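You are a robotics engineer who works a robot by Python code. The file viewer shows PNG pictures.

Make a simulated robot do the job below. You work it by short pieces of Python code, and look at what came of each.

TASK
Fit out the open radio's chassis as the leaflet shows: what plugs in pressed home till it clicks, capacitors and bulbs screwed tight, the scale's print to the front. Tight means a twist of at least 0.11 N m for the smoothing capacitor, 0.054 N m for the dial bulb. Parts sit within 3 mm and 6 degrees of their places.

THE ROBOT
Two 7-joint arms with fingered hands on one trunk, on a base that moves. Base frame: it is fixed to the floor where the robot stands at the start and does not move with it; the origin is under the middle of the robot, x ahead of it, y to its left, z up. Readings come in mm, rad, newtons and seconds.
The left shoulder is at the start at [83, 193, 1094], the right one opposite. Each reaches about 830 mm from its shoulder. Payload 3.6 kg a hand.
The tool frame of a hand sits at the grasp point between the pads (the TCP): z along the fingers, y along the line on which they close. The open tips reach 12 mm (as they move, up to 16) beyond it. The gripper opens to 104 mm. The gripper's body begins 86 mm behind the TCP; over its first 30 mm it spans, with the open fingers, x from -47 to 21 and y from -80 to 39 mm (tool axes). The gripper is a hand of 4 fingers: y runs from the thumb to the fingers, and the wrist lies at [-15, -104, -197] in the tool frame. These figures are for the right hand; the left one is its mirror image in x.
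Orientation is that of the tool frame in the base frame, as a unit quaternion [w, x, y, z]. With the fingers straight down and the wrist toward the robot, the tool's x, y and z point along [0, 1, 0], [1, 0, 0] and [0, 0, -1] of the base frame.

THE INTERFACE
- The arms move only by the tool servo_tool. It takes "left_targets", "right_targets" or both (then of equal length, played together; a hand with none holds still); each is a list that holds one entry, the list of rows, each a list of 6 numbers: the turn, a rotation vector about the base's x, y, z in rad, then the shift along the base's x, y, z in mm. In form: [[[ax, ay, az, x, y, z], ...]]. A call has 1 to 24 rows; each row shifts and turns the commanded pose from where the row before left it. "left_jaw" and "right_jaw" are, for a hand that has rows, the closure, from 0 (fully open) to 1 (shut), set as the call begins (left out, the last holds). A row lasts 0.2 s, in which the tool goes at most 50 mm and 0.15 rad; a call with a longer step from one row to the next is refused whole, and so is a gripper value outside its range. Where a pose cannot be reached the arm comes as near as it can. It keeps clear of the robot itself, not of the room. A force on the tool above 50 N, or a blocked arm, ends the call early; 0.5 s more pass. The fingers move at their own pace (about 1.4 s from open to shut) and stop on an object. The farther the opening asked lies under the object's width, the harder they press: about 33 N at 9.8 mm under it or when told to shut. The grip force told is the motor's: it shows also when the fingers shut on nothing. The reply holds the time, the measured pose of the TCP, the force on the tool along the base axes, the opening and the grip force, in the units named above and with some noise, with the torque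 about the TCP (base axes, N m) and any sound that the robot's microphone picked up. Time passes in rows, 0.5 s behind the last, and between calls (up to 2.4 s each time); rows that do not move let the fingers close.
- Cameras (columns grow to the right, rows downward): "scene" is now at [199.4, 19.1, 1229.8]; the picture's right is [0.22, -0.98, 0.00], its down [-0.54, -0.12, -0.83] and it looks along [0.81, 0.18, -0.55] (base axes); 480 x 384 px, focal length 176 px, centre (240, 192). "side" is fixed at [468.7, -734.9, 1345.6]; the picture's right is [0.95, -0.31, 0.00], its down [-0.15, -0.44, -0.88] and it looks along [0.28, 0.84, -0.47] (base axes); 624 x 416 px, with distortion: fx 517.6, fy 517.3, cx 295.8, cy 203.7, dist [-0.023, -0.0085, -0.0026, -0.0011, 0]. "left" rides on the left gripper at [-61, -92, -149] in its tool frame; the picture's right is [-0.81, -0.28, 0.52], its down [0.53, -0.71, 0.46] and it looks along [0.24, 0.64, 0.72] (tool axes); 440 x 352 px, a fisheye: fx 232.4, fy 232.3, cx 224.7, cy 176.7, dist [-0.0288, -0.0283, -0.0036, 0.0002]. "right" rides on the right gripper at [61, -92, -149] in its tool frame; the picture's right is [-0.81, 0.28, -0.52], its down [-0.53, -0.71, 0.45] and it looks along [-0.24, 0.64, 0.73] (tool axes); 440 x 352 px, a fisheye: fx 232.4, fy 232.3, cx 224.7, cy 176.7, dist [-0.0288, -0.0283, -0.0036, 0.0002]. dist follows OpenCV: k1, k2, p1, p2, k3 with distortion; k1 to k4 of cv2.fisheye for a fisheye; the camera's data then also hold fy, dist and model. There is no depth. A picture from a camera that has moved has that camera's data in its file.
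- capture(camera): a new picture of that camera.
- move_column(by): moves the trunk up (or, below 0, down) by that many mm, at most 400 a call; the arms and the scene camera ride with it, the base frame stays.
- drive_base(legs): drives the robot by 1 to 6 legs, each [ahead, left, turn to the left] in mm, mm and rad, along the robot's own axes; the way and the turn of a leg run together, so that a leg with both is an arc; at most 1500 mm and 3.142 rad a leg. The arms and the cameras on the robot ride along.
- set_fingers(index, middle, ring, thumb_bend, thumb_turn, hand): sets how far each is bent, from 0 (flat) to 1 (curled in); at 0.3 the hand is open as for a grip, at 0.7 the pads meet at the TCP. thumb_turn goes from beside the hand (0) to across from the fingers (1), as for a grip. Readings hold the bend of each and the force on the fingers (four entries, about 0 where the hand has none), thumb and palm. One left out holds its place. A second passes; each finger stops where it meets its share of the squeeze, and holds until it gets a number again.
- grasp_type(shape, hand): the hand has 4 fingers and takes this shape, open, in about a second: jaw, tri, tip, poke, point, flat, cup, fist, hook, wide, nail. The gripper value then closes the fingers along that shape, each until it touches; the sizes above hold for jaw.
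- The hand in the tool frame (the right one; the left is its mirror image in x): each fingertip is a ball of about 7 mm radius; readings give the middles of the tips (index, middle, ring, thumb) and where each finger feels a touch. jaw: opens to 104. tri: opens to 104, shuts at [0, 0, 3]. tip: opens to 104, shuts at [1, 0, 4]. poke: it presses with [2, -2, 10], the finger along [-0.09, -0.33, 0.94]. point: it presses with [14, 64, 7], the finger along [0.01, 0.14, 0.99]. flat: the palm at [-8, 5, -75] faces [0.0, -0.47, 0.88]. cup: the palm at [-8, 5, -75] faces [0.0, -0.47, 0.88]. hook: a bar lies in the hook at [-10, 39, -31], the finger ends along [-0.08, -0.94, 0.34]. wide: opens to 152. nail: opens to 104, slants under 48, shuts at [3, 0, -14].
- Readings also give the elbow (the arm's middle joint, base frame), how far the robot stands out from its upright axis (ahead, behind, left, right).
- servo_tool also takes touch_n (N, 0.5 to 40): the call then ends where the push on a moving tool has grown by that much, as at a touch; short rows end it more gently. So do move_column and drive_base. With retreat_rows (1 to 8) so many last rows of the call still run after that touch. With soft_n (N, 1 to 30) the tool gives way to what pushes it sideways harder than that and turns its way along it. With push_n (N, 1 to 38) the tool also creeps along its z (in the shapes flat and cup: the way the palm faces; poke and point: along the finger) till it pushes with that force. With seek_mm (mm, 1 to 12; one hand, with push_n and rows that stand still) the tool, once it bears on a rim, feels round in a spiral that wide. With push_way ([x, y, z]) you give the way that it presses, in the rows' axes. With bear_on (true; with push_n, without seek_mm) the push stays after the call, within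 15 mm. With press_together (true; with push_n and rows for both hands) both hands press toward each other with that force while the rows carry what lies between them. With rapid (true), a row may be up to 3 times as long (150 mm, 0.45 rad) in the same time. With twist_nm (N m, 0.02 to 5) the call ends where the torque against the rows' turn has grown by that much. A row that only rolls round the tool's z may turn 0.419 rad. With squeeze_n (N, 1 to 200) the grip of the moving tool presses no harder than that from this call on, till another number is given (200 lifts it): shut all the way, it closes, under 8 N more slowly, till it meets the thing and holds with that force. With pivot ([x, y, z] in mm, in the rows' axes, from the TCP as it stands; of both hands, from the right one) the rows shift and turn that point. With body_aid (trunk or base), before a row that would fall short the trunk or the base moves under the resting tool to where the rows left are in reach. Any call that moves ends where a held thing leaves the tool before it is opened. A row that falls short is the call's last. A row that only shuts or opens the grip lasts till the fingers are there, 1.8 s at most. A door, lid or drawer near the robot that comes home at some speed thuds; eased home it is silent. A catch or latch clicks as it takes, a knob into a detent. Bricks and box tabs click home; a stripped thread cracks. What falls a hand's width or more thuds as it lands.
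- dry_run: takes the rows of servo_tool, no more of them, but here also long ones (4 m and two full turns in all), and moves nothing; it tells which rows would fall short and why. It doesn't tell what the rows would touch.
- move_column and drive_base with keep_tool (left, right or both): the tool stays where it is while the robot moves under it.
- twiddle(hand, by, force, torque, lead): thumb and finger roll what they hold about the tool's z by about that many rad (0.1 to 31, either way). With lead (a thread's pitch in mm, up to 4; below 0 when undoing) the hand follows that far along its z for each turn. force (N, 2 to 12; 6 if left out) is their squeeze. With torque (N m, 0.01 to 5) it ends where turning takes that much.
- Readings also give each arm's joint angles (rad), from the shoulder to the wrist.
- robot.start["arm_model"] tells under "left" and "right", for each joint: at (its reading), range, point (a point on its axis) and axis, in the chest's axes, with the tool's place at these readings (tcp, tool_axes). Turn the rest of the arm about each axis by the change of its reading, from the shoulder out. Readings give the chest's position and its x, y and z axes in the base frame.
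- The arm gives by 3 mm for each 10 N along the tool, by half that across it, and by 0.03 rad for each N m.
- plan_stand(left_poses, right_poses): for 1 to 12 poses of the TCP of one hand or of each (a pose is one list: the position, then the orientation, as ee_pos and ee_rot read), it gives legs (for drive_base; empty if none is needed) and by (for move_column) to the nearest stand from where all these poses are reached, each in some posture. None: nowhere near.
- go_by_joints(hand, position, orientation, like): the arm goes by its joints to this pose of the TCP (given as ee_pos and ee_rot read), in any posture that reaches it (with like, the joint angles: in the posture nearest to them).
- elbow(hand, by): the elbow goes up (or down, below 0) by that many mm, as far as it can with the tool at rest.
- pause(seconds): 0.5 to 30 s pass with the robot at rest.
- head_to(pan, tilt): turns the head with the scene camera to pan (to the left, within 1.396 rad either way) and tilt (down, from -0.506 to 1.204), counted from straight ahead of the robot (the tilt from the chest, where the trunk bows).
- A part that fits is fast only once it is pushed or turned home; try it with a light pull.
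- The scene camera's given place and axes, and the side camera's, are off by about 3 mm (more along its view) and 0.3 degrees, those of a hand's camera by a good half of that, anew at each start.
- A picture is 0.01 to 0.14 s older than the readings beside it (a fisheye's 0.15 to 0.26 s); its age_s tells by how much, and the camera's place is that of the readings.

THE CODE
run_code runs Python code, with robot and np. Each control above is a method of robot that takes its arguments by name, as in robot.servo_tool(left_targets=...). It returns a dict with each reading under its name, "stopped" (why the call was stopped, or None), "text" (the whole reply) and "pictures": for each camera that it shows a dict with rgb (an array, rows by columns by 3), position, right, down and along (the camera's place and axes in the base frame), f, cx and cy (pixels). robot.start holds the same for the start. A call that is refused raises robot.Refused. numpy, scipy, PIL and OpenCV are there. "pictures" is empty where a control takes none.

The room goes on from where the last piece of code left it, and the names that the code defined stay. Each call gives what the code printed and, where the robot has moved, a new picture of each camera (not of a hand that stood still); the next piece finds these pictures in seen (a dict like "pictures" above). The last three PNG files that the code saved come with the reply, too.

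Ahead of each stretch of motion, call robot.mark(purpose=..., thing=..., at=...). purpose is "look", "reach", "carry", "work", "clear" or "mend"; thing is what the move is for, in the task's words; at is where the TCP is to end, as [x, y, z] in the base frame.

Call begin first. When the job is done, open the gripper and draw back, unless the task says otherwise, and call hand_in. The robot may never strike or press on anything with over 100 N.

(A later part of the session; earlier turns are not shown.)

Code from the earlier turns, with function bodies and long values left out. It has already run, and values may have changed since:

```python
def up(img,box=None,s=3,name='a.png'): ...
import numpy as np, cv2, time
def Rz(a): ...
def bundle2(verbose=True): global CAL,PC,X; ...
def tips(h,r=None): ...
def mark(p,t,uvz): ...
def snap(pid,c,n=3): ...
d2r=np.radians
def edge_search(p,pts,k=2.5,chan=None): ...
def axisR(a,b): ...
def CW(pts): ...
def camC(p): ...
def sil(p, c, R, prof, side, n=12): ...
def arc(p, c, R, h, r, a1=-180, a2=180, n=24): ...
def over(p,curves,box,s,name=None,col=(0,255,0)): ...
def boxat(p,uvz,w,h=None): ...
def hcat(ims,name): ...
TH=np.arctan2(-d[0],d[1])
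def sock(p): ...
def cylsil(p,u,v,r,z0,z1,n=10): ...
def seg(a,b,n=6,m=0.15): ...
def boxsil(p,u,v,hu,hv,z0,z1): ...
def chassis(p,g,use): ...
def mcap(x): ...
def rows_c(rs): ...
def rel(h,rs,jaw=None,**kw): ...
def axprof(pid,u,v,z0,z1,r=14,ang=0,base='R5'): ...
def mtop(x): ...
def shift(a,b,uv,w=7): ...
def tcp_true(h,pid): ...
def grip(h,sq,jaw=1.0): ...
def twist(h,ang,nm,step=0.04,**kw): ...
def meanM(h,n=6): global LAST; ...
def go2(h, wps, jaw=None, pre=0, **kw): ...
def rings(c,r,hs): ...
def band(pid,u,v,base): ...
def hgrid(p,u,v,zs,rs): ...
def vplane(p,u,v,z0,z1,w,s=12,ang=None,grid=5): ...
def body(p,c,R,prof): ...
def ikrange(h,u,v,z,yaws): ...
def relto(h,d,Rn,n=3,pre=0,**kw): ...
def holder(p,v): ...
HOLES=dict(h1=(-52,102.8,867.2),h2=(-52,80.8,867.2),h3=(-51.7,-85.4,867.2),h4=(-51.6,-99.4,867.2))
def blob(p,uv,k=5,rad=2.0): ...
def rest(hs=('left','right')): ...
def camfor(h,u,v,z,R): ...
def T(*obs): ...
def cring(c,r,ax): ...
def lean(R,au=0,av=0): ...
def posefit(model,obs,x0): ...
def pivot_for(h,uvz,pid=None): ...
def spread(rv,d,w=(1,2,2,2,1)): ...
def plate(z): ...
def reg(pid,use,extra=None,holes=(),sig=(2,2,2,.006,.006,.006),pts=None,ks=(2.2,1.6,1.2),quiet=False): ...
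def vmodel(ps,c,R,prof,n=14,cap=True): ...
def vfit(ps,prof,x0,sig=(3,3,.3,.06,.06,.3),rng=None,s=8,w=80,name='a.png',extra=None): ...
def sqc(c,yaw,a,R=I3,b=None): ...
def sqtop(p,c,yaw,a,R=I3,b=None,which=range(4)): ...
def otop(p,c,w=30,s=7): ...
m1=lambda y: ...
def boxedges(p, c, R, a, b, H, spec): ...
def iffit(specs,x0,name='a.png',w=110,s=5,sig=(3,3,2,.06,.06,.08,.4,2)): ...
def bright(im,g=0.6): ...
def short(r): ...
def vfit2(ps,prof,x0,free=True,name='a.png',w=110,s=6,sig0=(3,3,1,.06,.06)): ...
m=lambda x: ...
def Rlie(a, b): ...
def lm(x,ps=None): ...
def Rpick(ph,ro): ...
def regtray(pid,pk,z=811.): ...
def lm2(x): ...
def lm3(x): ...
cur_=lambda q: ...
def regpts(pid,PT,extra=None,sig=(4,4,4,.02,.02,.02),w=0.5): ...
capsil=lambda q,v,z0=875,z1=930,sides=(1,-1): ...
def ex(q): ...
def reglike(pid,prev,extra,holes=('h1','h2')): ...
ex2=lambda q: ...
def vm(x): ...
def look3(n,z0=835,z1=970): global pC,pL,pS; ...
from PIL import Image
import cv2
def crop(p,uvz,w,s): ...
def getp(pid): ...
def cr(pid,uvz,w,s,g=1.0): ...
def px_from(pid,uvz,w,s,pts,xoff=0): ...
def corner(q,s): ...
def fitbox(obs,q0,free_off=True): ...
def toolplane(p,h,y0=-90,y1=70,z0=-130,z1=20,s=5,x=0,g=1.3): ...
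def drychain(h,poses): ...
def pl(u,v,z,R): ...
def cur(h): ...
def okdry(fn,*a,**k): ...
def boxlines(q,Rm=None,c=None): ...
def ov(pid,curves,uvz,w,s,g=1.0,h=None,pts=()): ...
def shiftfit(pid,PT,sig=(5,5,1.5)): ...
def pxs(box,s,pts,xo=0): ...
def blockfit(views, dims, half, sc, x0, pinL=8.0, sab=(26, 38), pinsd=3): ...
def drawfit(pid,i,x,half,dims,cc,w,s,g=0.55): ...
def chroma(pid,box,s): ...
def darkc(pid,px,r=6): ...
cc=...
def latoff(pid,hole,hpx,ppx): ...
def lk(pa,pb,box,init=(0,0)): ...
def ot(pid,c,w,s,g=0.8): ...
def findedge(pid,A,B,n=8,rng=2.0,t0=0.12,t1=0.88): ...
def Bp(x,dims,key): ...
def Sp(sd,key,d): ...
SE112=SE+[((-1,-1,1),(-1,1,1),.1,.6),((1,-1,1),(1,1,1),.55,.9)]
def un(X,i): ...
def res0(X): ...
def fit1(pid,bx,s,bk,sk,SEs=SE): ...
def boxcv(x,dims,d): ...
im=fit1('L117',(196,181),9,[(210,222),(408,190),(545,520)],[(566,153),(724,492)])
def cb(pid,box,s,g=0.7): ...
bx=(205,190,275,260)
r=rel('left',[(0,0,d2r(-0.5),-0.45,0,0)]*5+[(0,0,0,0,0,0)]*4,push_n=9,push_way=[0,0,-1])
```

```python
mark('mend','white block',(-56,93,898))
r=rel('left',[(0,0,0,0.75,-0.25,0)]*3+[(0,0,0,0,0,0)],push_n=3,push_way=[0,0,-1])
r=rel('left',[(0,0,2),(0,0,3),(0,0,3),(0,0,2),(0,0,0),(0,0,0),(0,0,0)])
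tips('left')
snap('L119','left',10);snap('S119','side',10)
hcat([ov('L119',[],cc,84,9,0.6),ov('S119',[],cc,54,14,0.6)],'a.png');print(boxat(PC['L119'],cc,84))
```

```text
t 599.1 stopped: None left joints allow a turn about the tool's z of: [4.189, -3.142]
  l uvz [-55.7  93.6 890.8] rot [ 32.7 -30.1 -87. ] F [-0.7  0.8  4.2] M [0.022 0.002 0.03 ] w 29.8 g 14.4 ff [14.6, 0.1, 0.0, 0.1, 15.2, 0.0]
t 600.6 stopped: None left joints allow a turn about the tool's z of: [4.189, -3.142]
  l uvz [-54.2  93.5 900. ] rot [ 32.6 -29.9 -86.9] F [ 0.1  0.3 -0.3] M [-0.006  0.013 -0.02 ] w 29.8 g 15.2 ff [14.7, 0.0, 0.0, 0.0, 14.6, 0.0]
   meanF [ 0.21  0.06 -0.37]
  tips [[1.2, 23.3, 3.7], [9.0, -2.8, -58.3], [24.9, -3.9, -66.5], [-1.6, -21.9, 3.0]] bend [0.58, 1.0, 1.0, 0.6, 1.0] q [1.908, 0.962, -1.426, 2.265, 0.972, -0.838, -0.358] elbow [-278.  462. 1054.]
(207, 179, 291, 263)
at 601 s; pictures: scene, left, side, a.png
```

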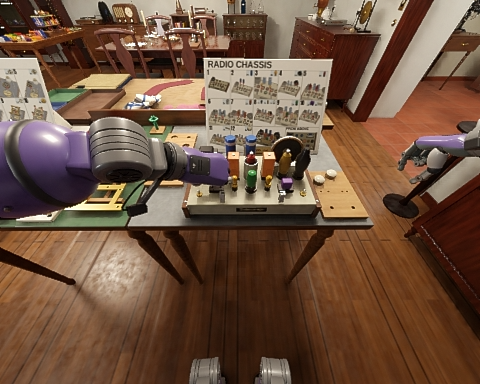

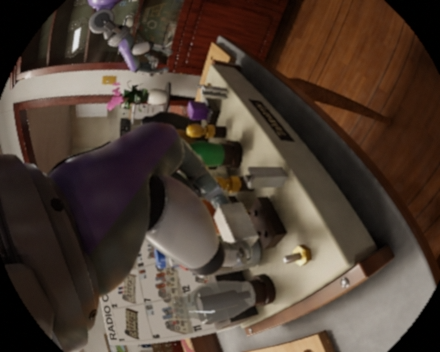

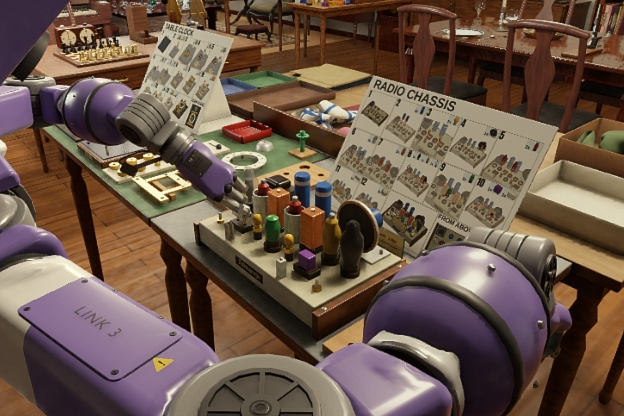

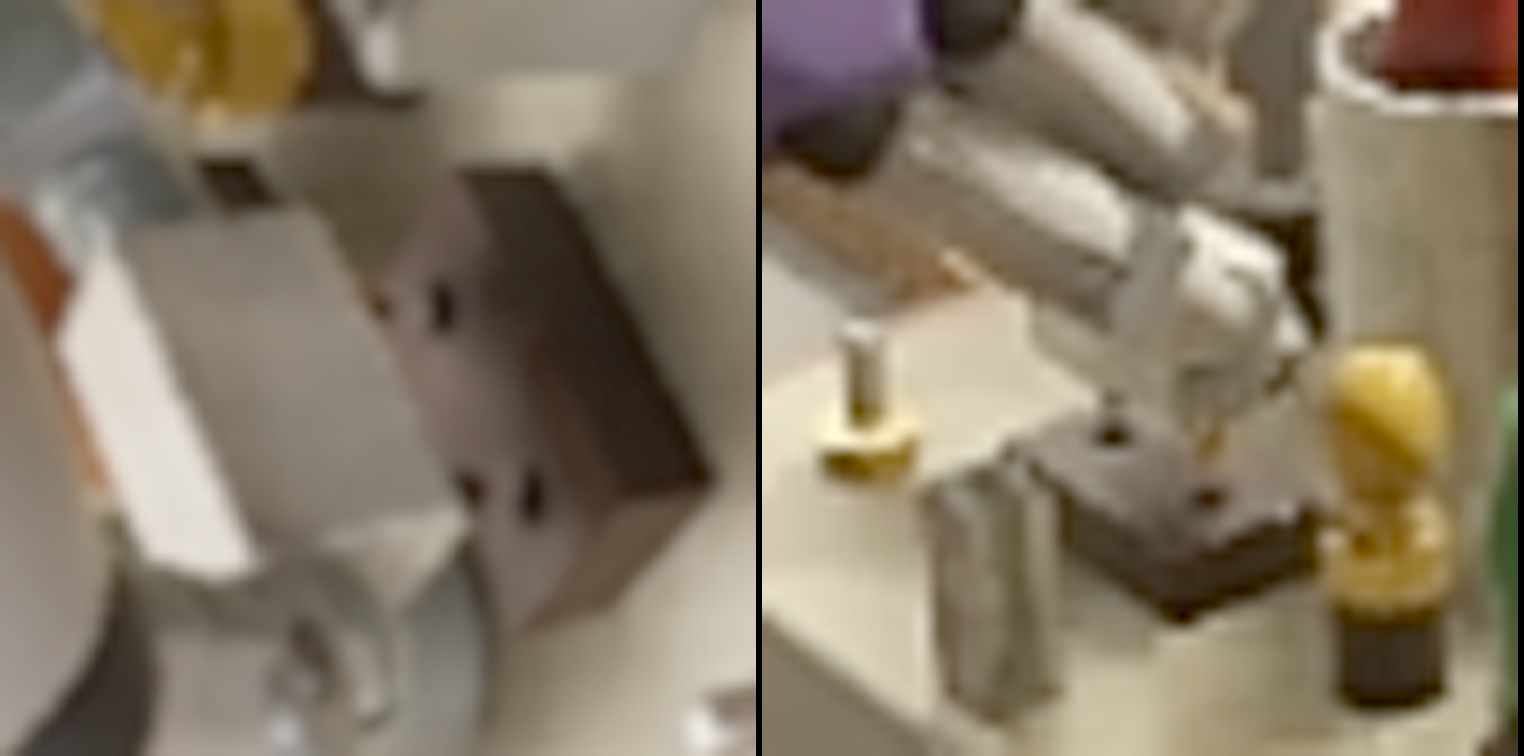

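```python
snap('L119','left',16);snap('S119','side',16)
hcat([cb('L119',(240,202,276,244),18,0.5),cb('S119',(228,208,256,232),31.5,0.8)],'a.png')
```

```text
at 601 s; pictures: a.png
```

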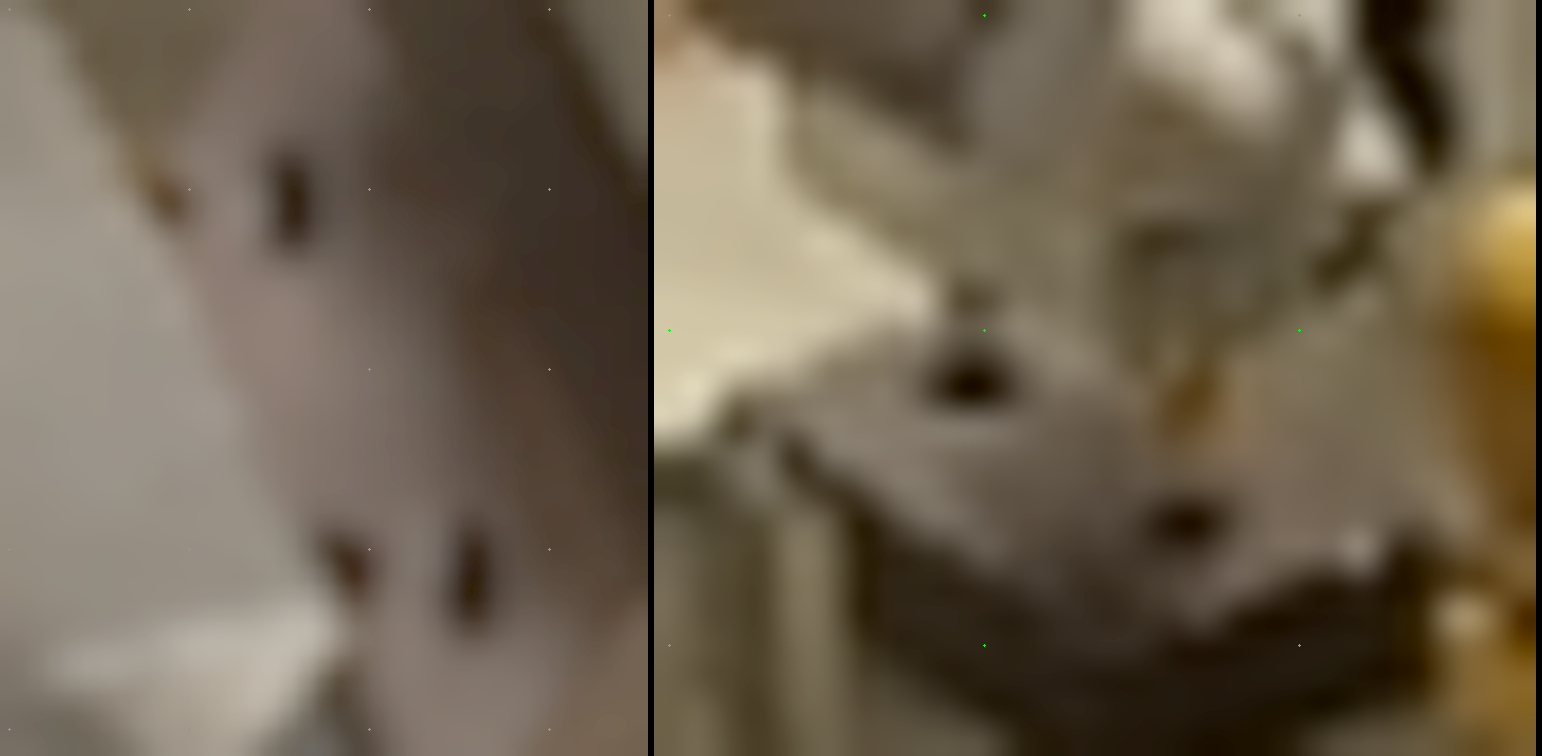

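```python
a=pxs((240,202),18,[(292,203),(185,198),(471,577),(378,570)]);b=pxs((228,208),31.5,[(1188,522),(1200,455),(971,383),(968,322)],654)
o2=[latoff('L119',HOLES['h2'],a[0],a[1]),latoff('S119',HOLES['h2'],b[0],b[1])]
o1=[latoff('L119',HOLES['h1'],a[2],a[3]),latoff('S119',HOLES['h1'],b[2],b[3])]
for o in (o2,o1): print(np.linalg.solve(np.array([x[0] for x in o]),np.array([x[1] for x in o])))
im=fit1('L119',(207,179),9,[(110,230),(308,203),(472,512)],[(548,172),(714,480)],SE112)
```

```text
L119 t [-0.57 -0.82] lat 0.76 height 6.1
S119 t [ 0.84 -0.55] lat 0.9 height 4.4
L119 t [-0.48 -0.88] lat 1.02 height 5.0
S119 t [ 0.84 -0.54] lat 0.04 height 4.1
[ 0.318 -1.151]
[-0.513 -0.878]
L119 [-53.88  92.52 882.17] [0.2 0.6 5.6] sd [0.7 0.5 0.5] [0.6 0.4 0.4] [-1.8  4.2  2.1] pins [array([-3. ,  0.7,  5.8]), array([-0.9,  0.8,  5.7])]
at 601 s; pictures: none, as the robot has not moved
```

```python
mark('mend','white block',(-54.3,94.4,896.5))
piv=Rz(TH)@np.array([2.2,-1.5,-24.5])
r=rel('left',[(0,0,d2r(-1.2),0,0.6,-1.2),(0,0,d2r(-1.1),0,0.4,-1.2)]+[(0,0,0,0,0,0)]*3,pivot=list(piv))
snap('L120','left',16);snap('S120','side',16)
hcat([cb('L120',(240,202,276,244),18,0.5),cb('S120',(228,208,256,232),31.5,0.8)],'a.png')
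```

```text
t 601.7 stopped: None left joints allow a turn about the tool's z of: [4.014, -3.142]
  l uvz [-56.   93.4 895.5] rot [ 32.2 -30.6 -89. ] F [ 1.1 -0.4 -0.1] M [-0.006  0.013  0.02 ] w 30.3 g 15.0 ff [14.9, 0.0, 0.1, 0.0, 14.9, 0.0]
   meanF [ 0.08 -0.05  0.09]
at 602 s; pictures: scene, side, a.png
```

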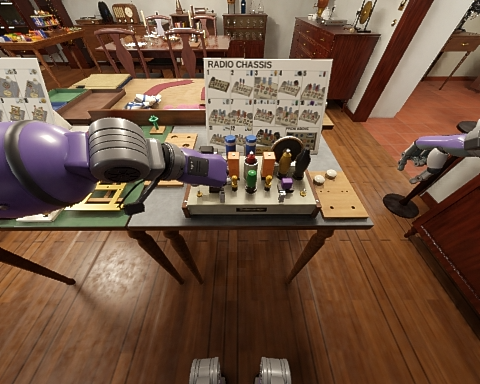

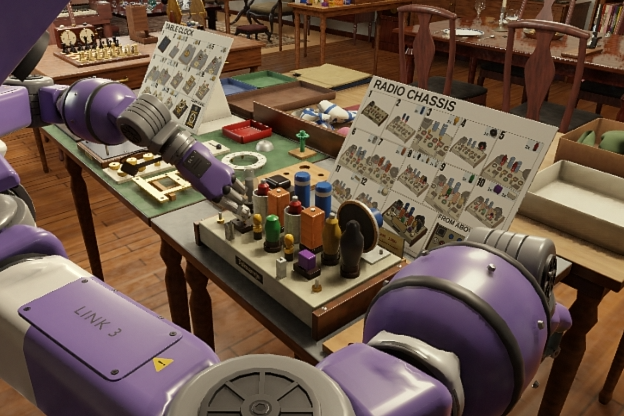

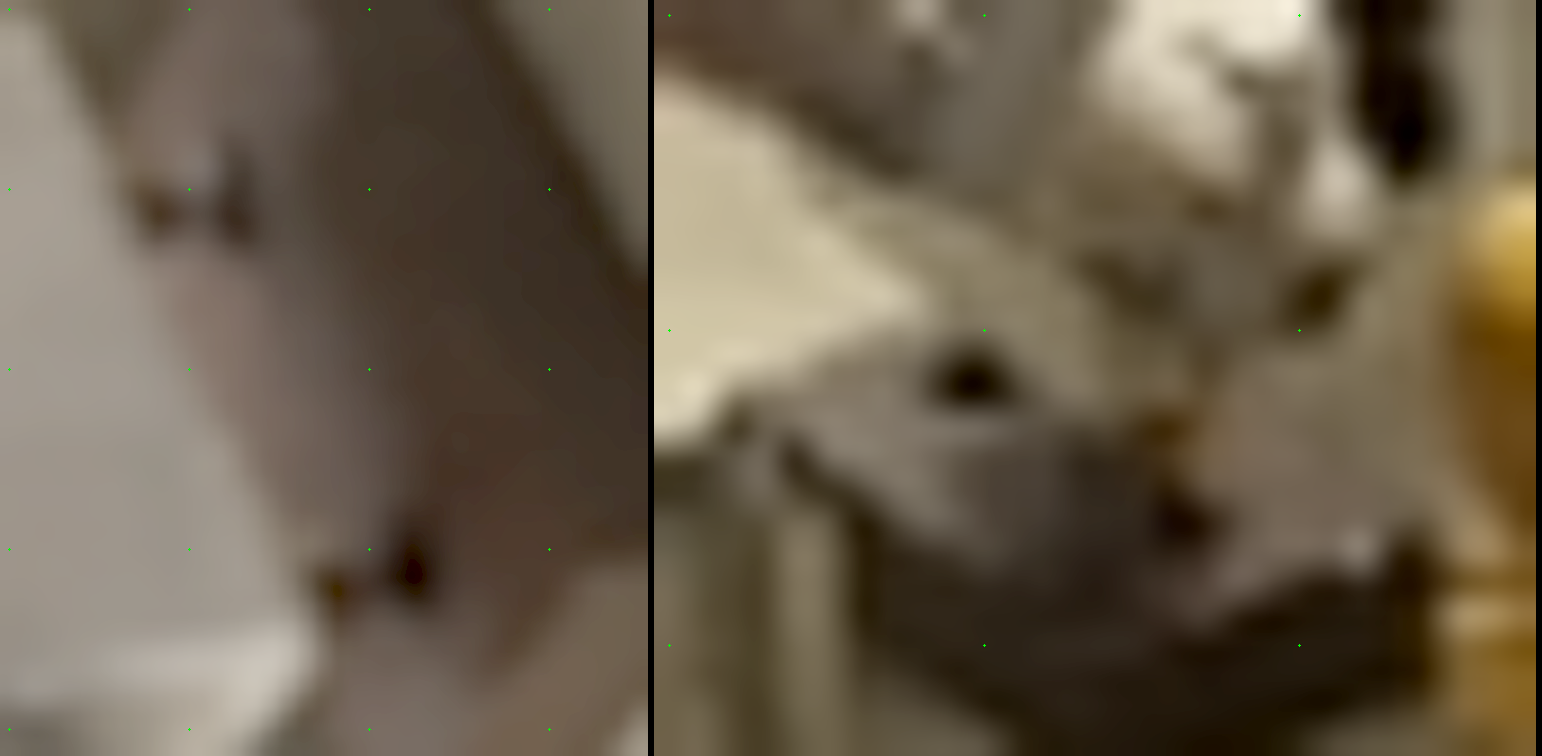

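```python
mark('work','white block',(-55.5,92.6,884))
r=rel('left',[(0.8,-0.8,-0.3),(0,0,0)]+[(0,0,-1.0)]*14,touch_n=2.5)
print([l for l in r['text'].split('\n') if 'heard' in l]);tips('left')
snap('L121','left',8);snap('S121','side',8)
hcat([ov('L121',[],cc,84,9,0.6),ov('S121',[],cc,54,14,0.6)],'a.png');print(boxat(PC['L121'],cc,84))
```

```text
t 603.6 stopped: stopped in row 7 (left hand): the force on the tool changed by as much as was asked; the commanded pose now lies on the row's line, as far along as the tool got left joints allow a turn about the tool's z of: [4.014, -3.142] | stopped in row 7 (left hand): the force on the tool changed by as much as was asked; the commanded pose now lies on the row's line, as far along as the tool got
  l uvz [-55.2  92.8 893. ] rot [ 32.1 -30.5 -88.9] F [-1.  -0.4  0.1] M [0.015 0.037 0.06 ] w 30.7 g 14.8 ff [15.3, 0.1, 0.0, 0.0, 15.2, 0.0]
[]
  tips [[1.2, 23.3, 3.7], [9.0, -2.8, -58.3], [24.9, -3.9, -66.5], [0.0, -22.0, 2.4]] bend [0.58, 1.0, 1.0, 0.59, 1.0] q [1.902, 0.969, -1.438, 2.248, 1.011, -0.799, -0.428] elbow [-277.  464. 1055.]
(202, 182, 286, 266)
at 604 s; pictures: scene, side, a.png
```

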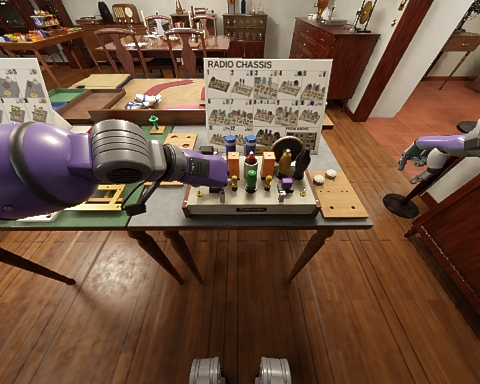

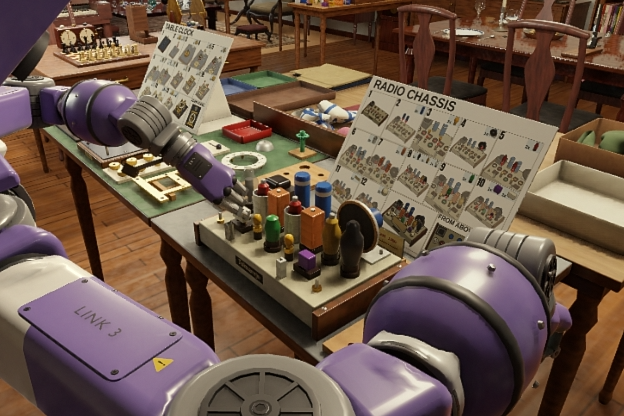

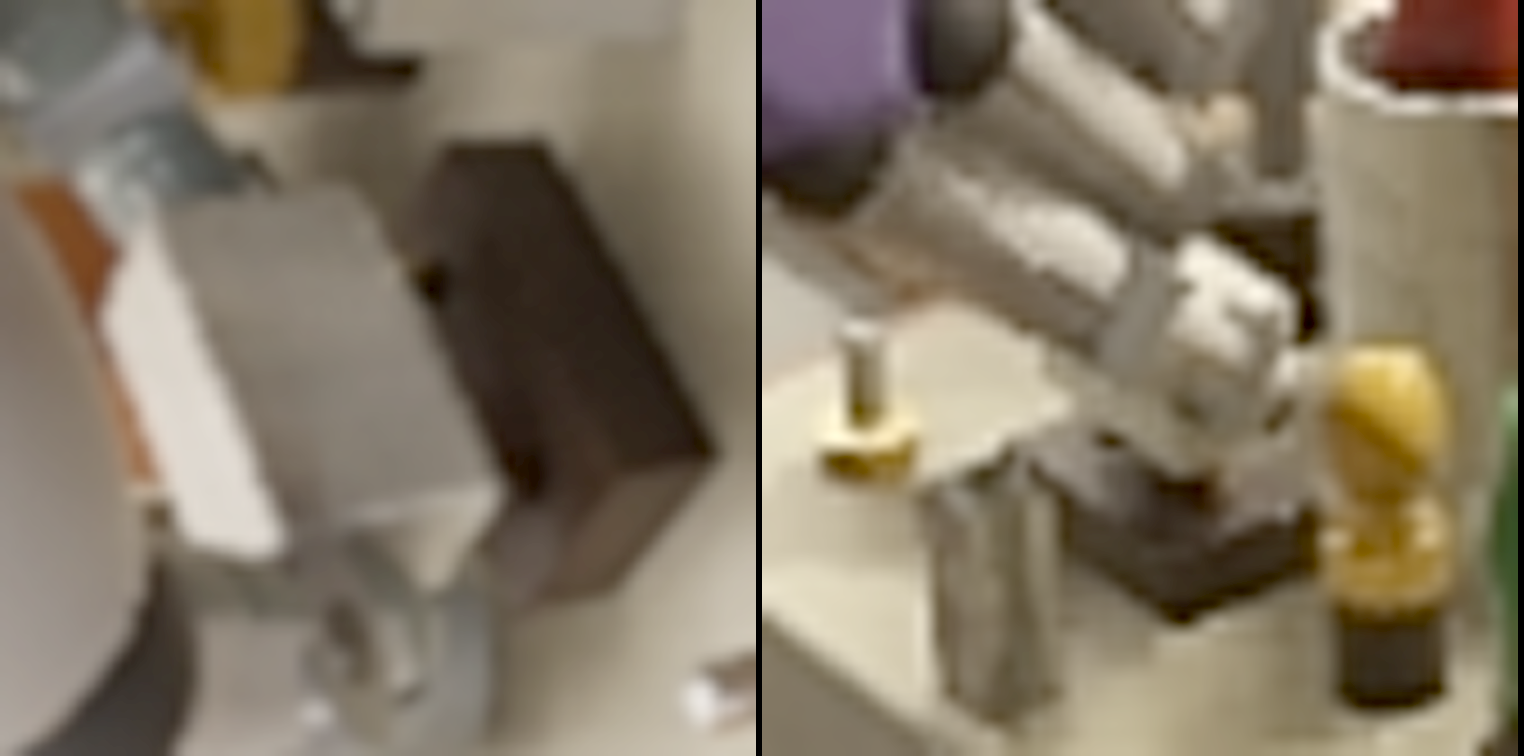

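```python
snap('L121','left',16);snap('S121','side',16)
hcat([cb('L121',(236,202,272,244),18,0.4),cb('S121',(228,208,256,232),31.5,0.7)],'a.png')
sL=lk('L120','L121',(264,194,286,236),(-3,0));print('socket',sL,'block',lk('L120','L121',(213,208,240,240)))
sL=lk('L119','L121',(268,194,290,236),(-6,0));print('socket',sL,'block',lk('L119','L121',(213,208,240,240)))
print(lk('S120','S121',(226,196,250,214),(0,1.5)),lk('S119','S121',(226,196,250,214),(0,2.5)))
```

```text
socket (array([-1.6 ,  1.13]), np.float32(0.14)) block (array([0.02, 0.18]), np.float32(0.16))
socket (array([-5.03,  0.5 ]), np.float32(0.19)) block (array([-0.53,  1.06]), np.float32(0.18))
(array([0.74, 1.4 ]), np.float32(0.3)) (array([-0.33,  2.54]), np.float32(0.43))
at 604 s; pictures: a.png
```

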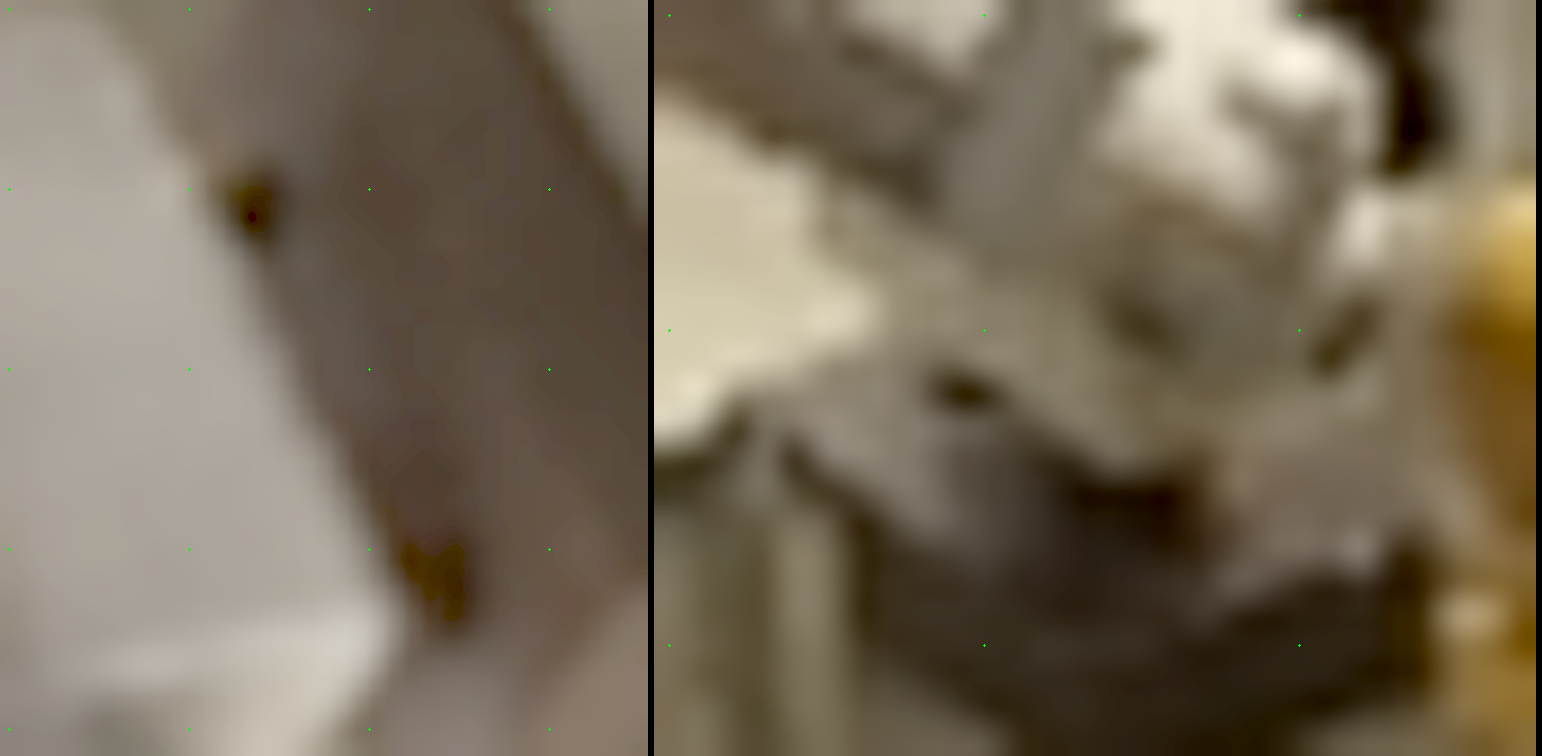

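```python
mark('work','white block',(-55.2,92.8,883))
piv=Rz(TH)@np.array([2.2,-1.5,-24.5])
r=rel('left',[(0,0,0,0,0,0)]*4+[(0,0,d2r(-1.5),0,0,0),(0,0,d2r(1.5),0,0,0),(0,0,d2r(1.5),0,0,0),(0,0,d2r(-1.5),0,0,0)]+[(0,0,0,0,0,0)]*3,pivot=list(piv),push_n=3,push_way=[0,0,-1])
print([l for l in r['text'].split('\n') if 'heard' in l]);tips('left')
snap('L122','left',8);snap('S122','side',8)
hcat([ov('L122',[],cc,84,9,0.6),ov('S122',[],cc,54,14,0.6)],'a.png');print(boxat(PC['L122'],cc,84))
```

```text
t 606.0 stopped: None left joints allow a turn about the tool's z of: [4.014, -3.142]
  l uvz [-55.5  91.5 891.6] rot [ 32.1 -30.8 -88.9] F [-0.9  0.4  3.1] M [-0.002  0.022  0.07 ] w 31.4 g 14.8 ff [15.3, 0.0, 0.0, 0.0, 15.4, 0.0]
   meanF [0.02 0.16 1.78]
[]
  tips [[1.2, 23.3, 3.7], [9.0, -2.8, -58.3], [24.9, -3.9, -66.5], [0.7, -22.5, 3.3]] bend [0.57, 1.0, 1.0, 0.59, 1.0] q [1.894, 0.969, -1.435, 2.25, 0.998, -0.798, -0.424] elbow [-280.  460. 1051.]
(200, 181, 284, 265)
at 606 s; pictures: scene, side, a.png
```

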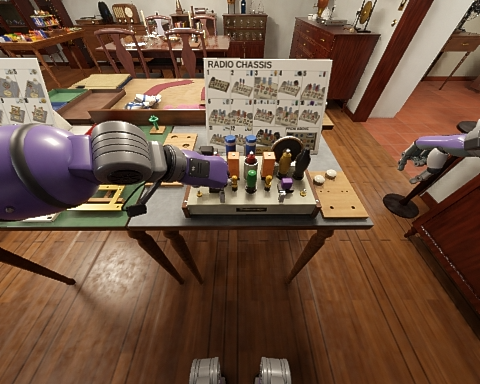

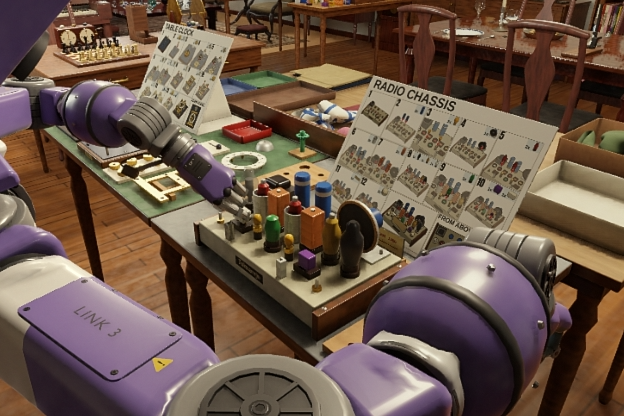

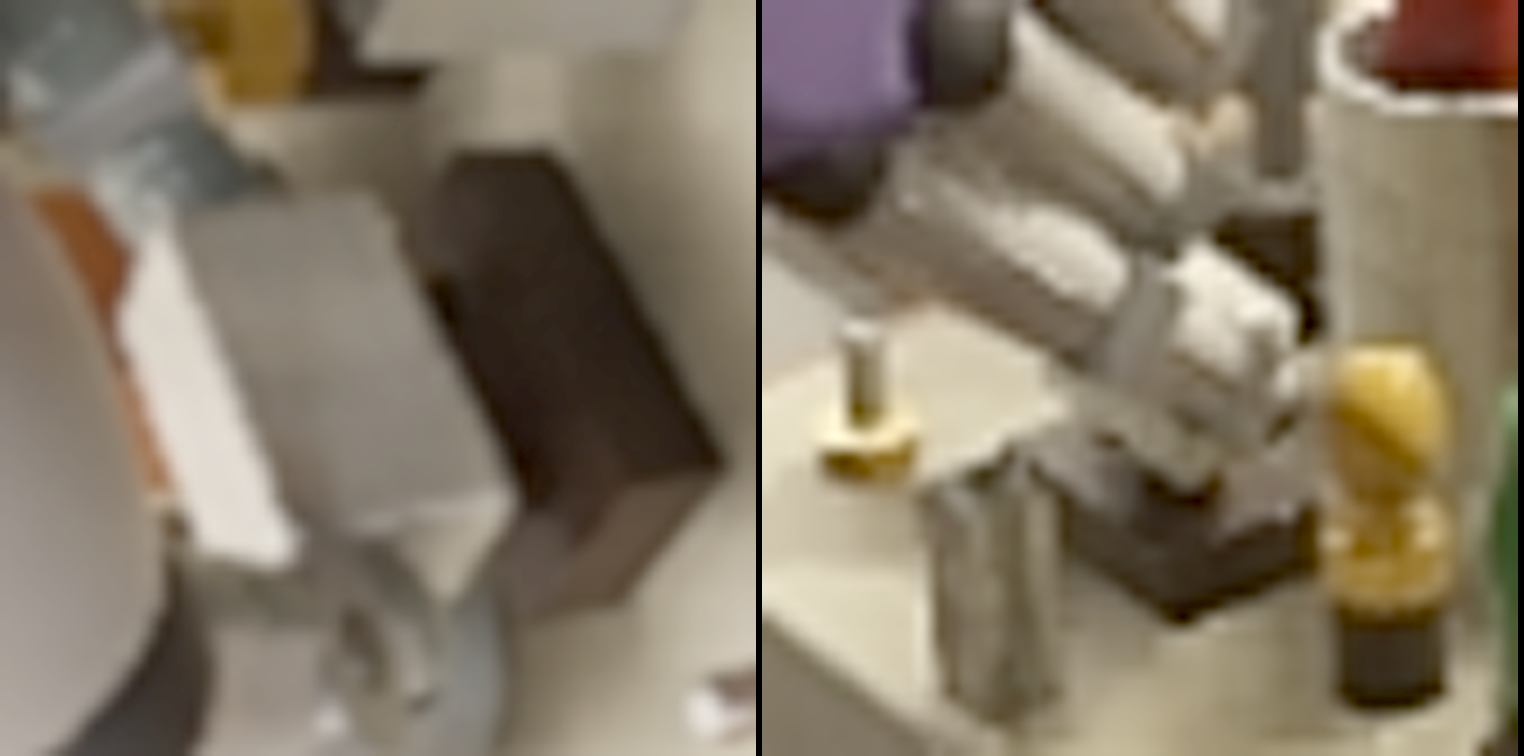

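```python
mark('work','white block',(-56,92.8,881))
piv=Rz(TH)@np.array([2.5,-0.5,-24.5])
r=rel('left',[(d2r(0.3),0,d2r(1.0),0,0.15,0)]*3+[(0,0,0,0,0,0)]*3,pivot=list(piv),push_n=3,push_way=[0,0,-1])
r=rel('left',[(0,0,0)]*8,push_n=14,push_way=[0,0,-1])
print([l for l in r['text'].split('\n') if 'heard' in l]);tips('left')
snap('L123','left',8);snap('S123','side',8)
hcat([ov('L123',[],cc,84,9,0.6),ov('S123',[],cc,54,14,0.6)],'a.png');print(boxat(PC['L123'],cc,84))
```

```text
t 607.6 stopped: None left joints allow a turn about the tool's z of: [4.014, -3.142]
  l uvz [-56.7  93.2 892. ] rot [ 33.6 -29.2 -86.7] F [-0.3 -0.8  3.1] M [ 0.    0.   -0.01] w 31.4 g 15.0 ff [16.0, 0.0, 0.0, 0.0, 15.2, 0.0]
   meanF [-0.41 -1.09  2.03]
t 609.5 stopped: None left joints allow a turn about the tool's z of: [4.014, -3.142]
  l uvz [-56.2  91.3 885.1] rot [ 33.6 -29.6 -86.5] F [ 0.2 -1.5 10. ] M [-0.018 -0.046  0.03 ] w 30.7 g 14.7 ff [15.4, 0.0, 0.0, 0.0, 14.4, 0.0]
   meanF [-0.74 -0.18  9.74]
[]
  tips [[0.4, 22.5, 3.1], [9.0, -2.8, -58.3], [24.9, -3.9, -66.5], [2.0, -21.3, 2.2]] bend [0.57, 1.0, 1.0, 0.6, 1.0] q [1.864, 0.949, -1.429, 2.265, 0.901, -0.846, -0.335] elbow [-273.  459. 1044.]
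(191, 182, 275, 266)
at 610 s; pictures: scene, left, side, a.png
```

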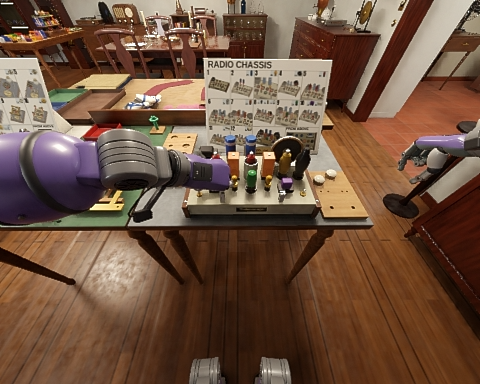

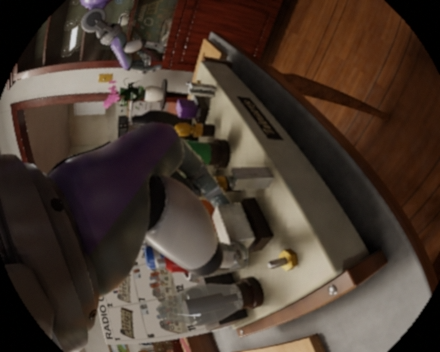

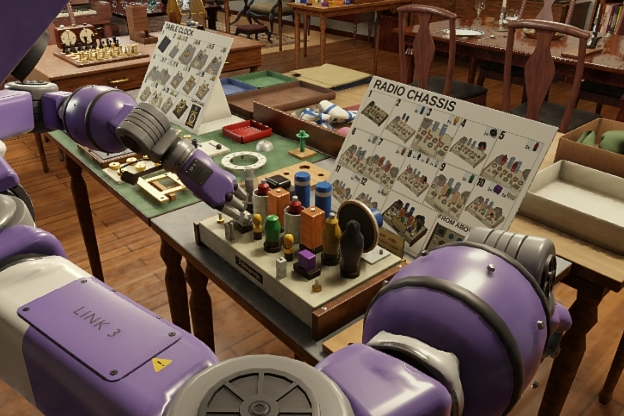

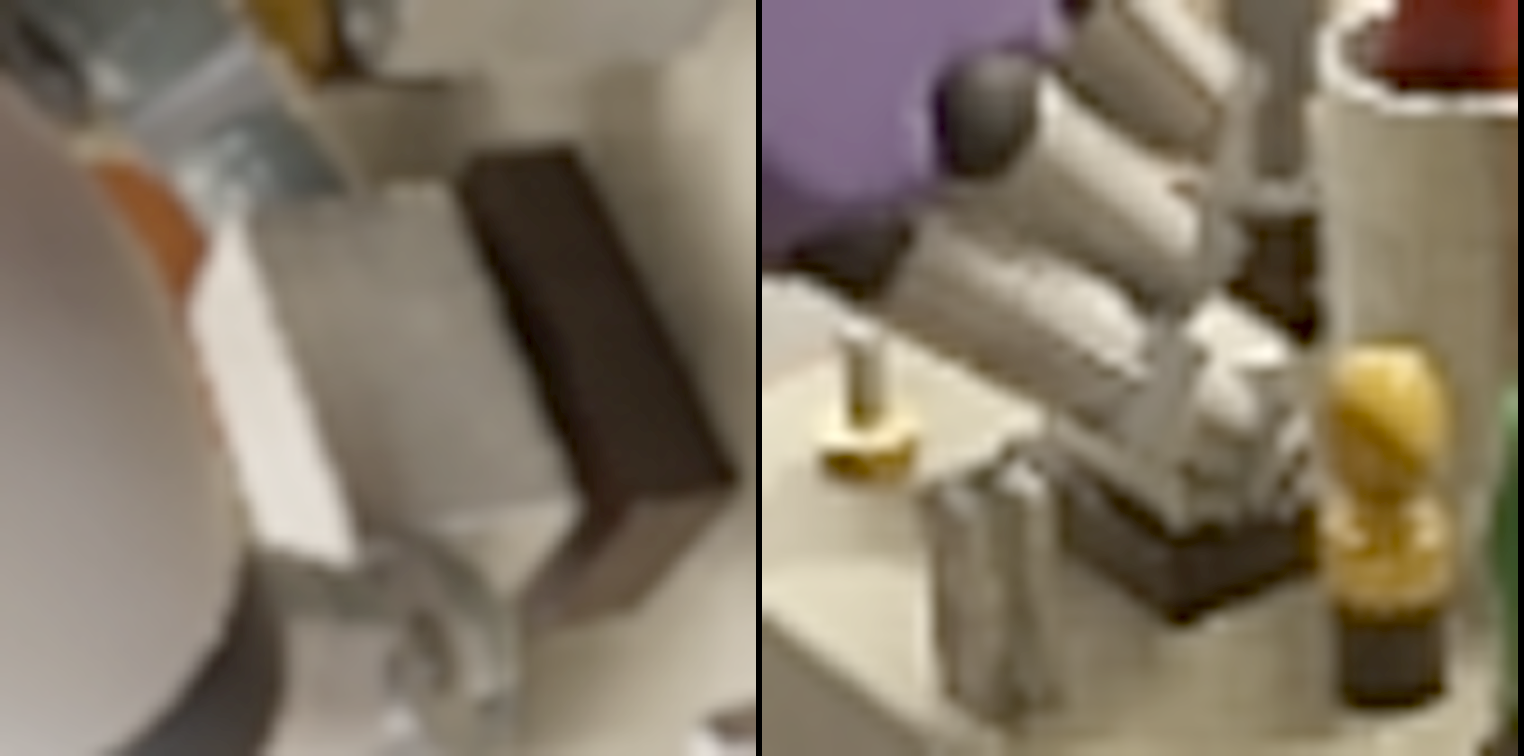

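```python
r=rel('left',[(0,0,0)]*8,push_n=15,push_way=[0,0,-1])
print([l for l in r['text'].split('\n') if 'heard' in l]);tips('left')
snap('L124','left',8);snap('S124','side',8)
hcat([ov('L124',[],cc,84,9,0.6),ov('S124',[],cc,54,14,0.6)],'a.png');print(boxat(PC['L124'],cc,84))
```

```text
t 611.4 stopped: None left joints allow a turn about the tool's z of: [4.014, -3.142] | heard: snap
  l uvz [-55.3  92.4 884. ] rot [ 33.8 -29.7 -86.5] F [-3.1  2.2 15.1] M [ 0.035 -0.046  0.01 ] w 30.8 g 15.4 ff [15.1, 0.1, 0.0, 0.0, 16.5, 0.0]
   meanF [-2.16  0.81 12.83]
['heard: snap']
  tips [[0.4, 22.5, 3.1], [9.0, -2.8, -58.3], [24.9, -3.9, -66.5], [1.4, -21.6, 3.2]] bend [0.58, 1.0, 1.0, 0.59, 1.0] q [1.857, 0.948, -1.429, 2.265, 0.887, -0.843, -0.333] elbow [-277.  458. 1040.]
(188, 182, 272, 266)
at 611 s; pictures: scene, side, a.png
```

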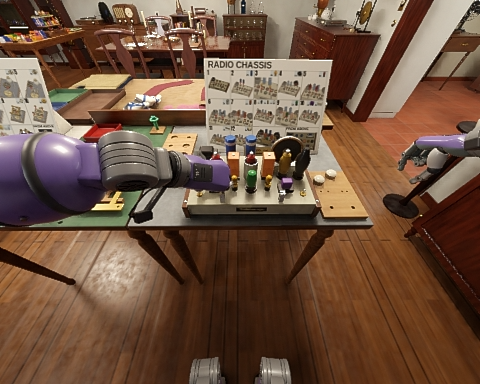

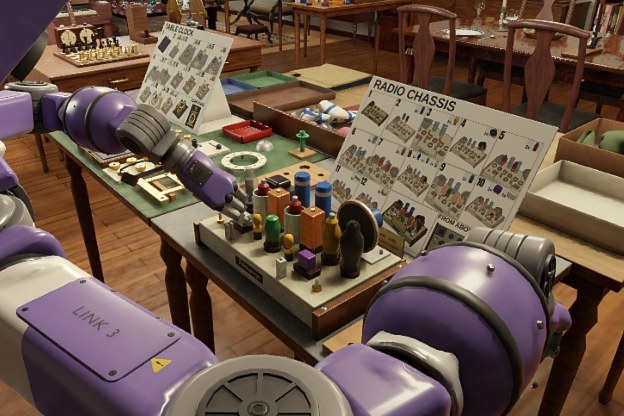

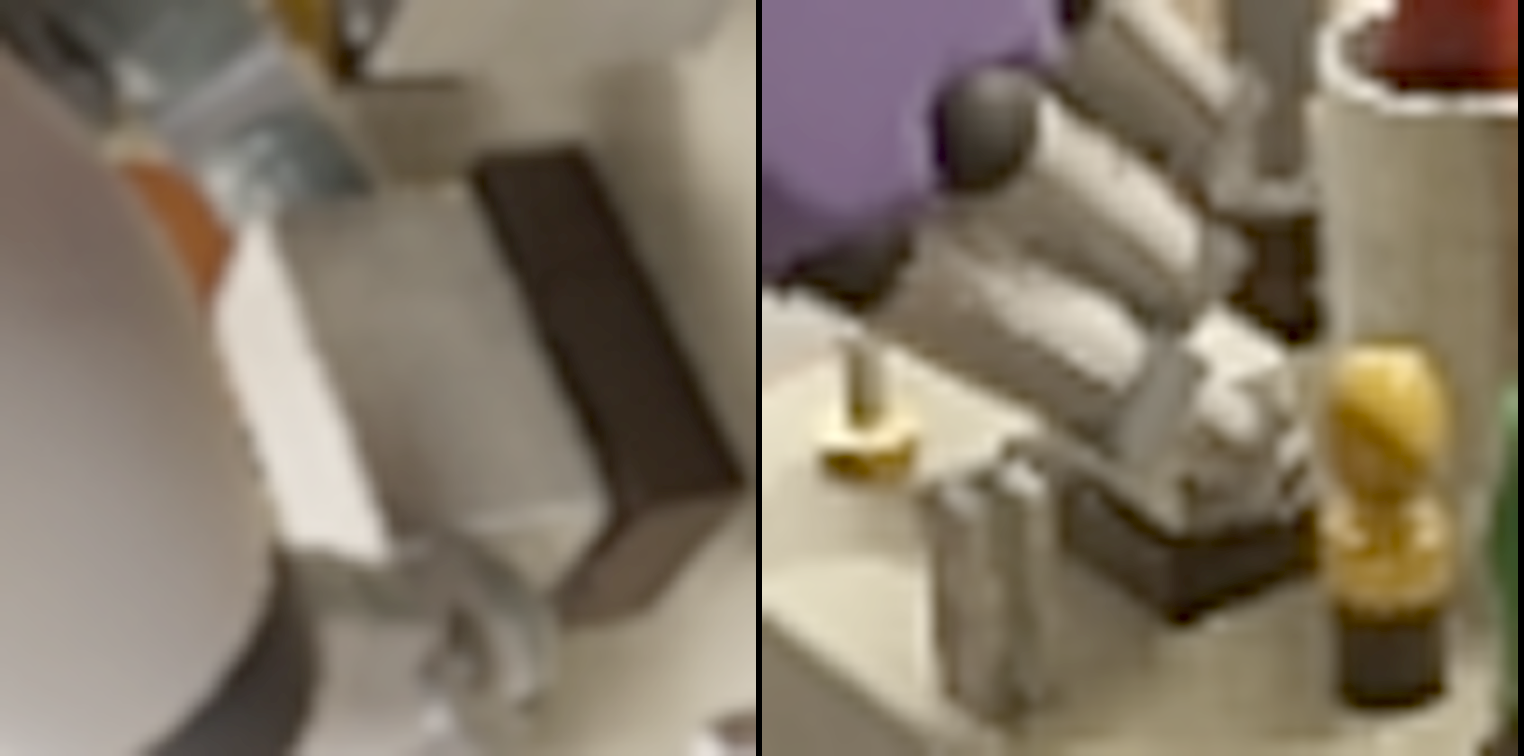

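```python
mark('work','white block',(-55.5,92.4,887))
r=rel('left',[(0,0,1.5),(0,0,1.5),(0,0,0),(0,0,0),(0,0,0)])
```

```text
t 612.4 stopped: None left joints allow a turn about the tool's z of: [4.014, -3.142]
  l uvz [-55.3  92.4 884.4] rot [ 33.6 -29.7 -86.6] F [-1.6  1.7 10.7] M [-0.022 -0.002 -0.01 ] w 30.4 g 14.5 ff [14.1, 0.0, 0.0, 0.0, 15.5, 0.0]
   meanF [-1.99  1.64 10.88]
at 612 s; pictures: scene, side
```

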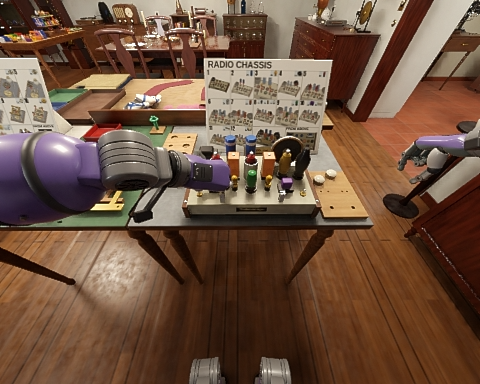

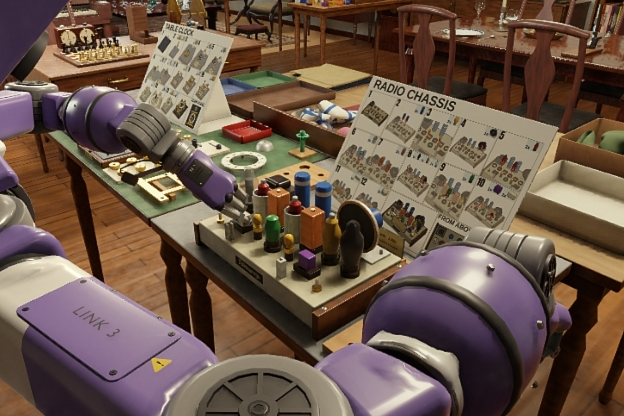

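```python
r=rel('left',[(-0.3,0.3,2.2),(-0.3,0.3,2.2),(0,0,1.6),(0,0,0),(0,0,0),(0,0,0)])
fz=r['left_mean force'][2]
if fz>-2.5:
    dz=min(3.0,(fz+3.5)/2.0)
    r=rel('left',[(0,0,dz),(0,0,0),(0,0,0),(0,0,0)])
print([l for l in r['text'].split('\n') if 'heard' in l])
```

```text
t 613.7 stopped: None left joints allow a turn about the tool's z of: [4.014, -3.142]
  l uvz [-55.1  92.3 885.3] rot [ 33.4 -29.3 -86.8] F [ 1.3 -2.2  1.9] M [-0.026 -0.011 -0.1  ] w 29.3 g 14.8 ff [15.1, 0.0, 0.0, 0.0, 13.0, 0.1]
   meanF [ 0.59 -2.07  2.  ]
t 614.6 stopped: None left joints allow a turn about the tool's z of: [4.014, -3.142]
  l uvz [-56.1  93.4 886.3] rot [ 33.5 -29.2 -86.8] F [-0.2 -0.5 -4.3] M [-0.022 -0.002 -0.1  ] w 29.5 g 15.3 ff [14.0, 0.1, 0.0, 0.0, 13.0, 0.1]
   meanF [ 0.95 -1.32 -2.71]
[]
at 615 s; pictures: scene, side
```

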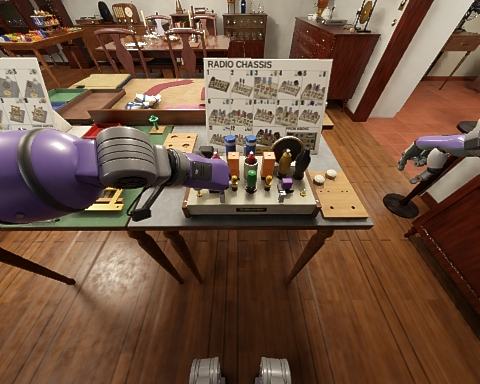

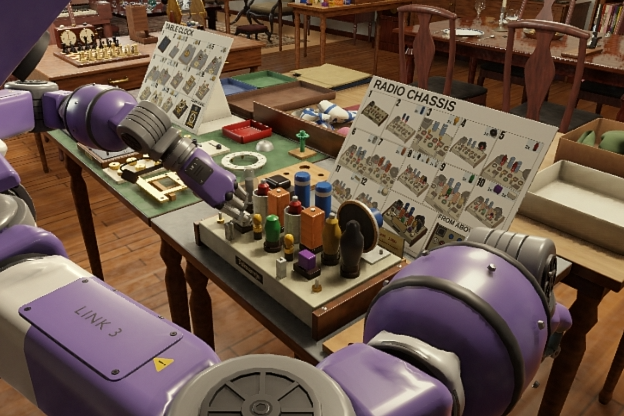

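```python
mark('clear','white block',(-70,110,945))
r=rel('left',[(0,0.5,-1.5),(0,0,0),(0,0,0)],jaw=0.635)
if max(r['left_finger forces'])<1.5:
    r=rel('left',[(-1,0.7,6),(-3,1,12),(-4,4,16),(-5,10,14),(-2,4,6),(0,0,0),(0,0,0)])
    for pid,c in (('L125','left'),('S125','side'),('C125','scene'),('R125','right')): snap(pid,c,6)
    up(PC['S125']['rgb'],(190,160,450,340),5,'a.png')
```

```text
t 615.7 stopped: None left joints allow a turn about the tool's z of: [4.014, -3.142]
  l uvz [-55.1  94.8 886.9] rot [ 33.5 -29.3 -86.6] F [0.  0.9 0. ] M [0.009 0.05  0.02 ] w 35.9 g 0.1 ff [0.1, 0.0, 0.0, 0.1, 0.0, 0.1]
   meanF [-0.53 -0.51 -0.68]
t 617.2 stopped: None left joints allow a turn about the tool's z of: [4.189, -0.524]
  l uvz [-70.6 114.5 939.2] rot [ 33.4 -29.2 -86.6] F [ 0.1 -0.5  1.1] M [-0.007 -0.019  0.02 ] w 36.6 g 0.1 ff [0.1, 0.0, 0.0, 0.0, 0.0, 0.0]
   meanF [-0.16  0.06  0.16]
at 617 s; pictures: scene, left, side, a.png
```

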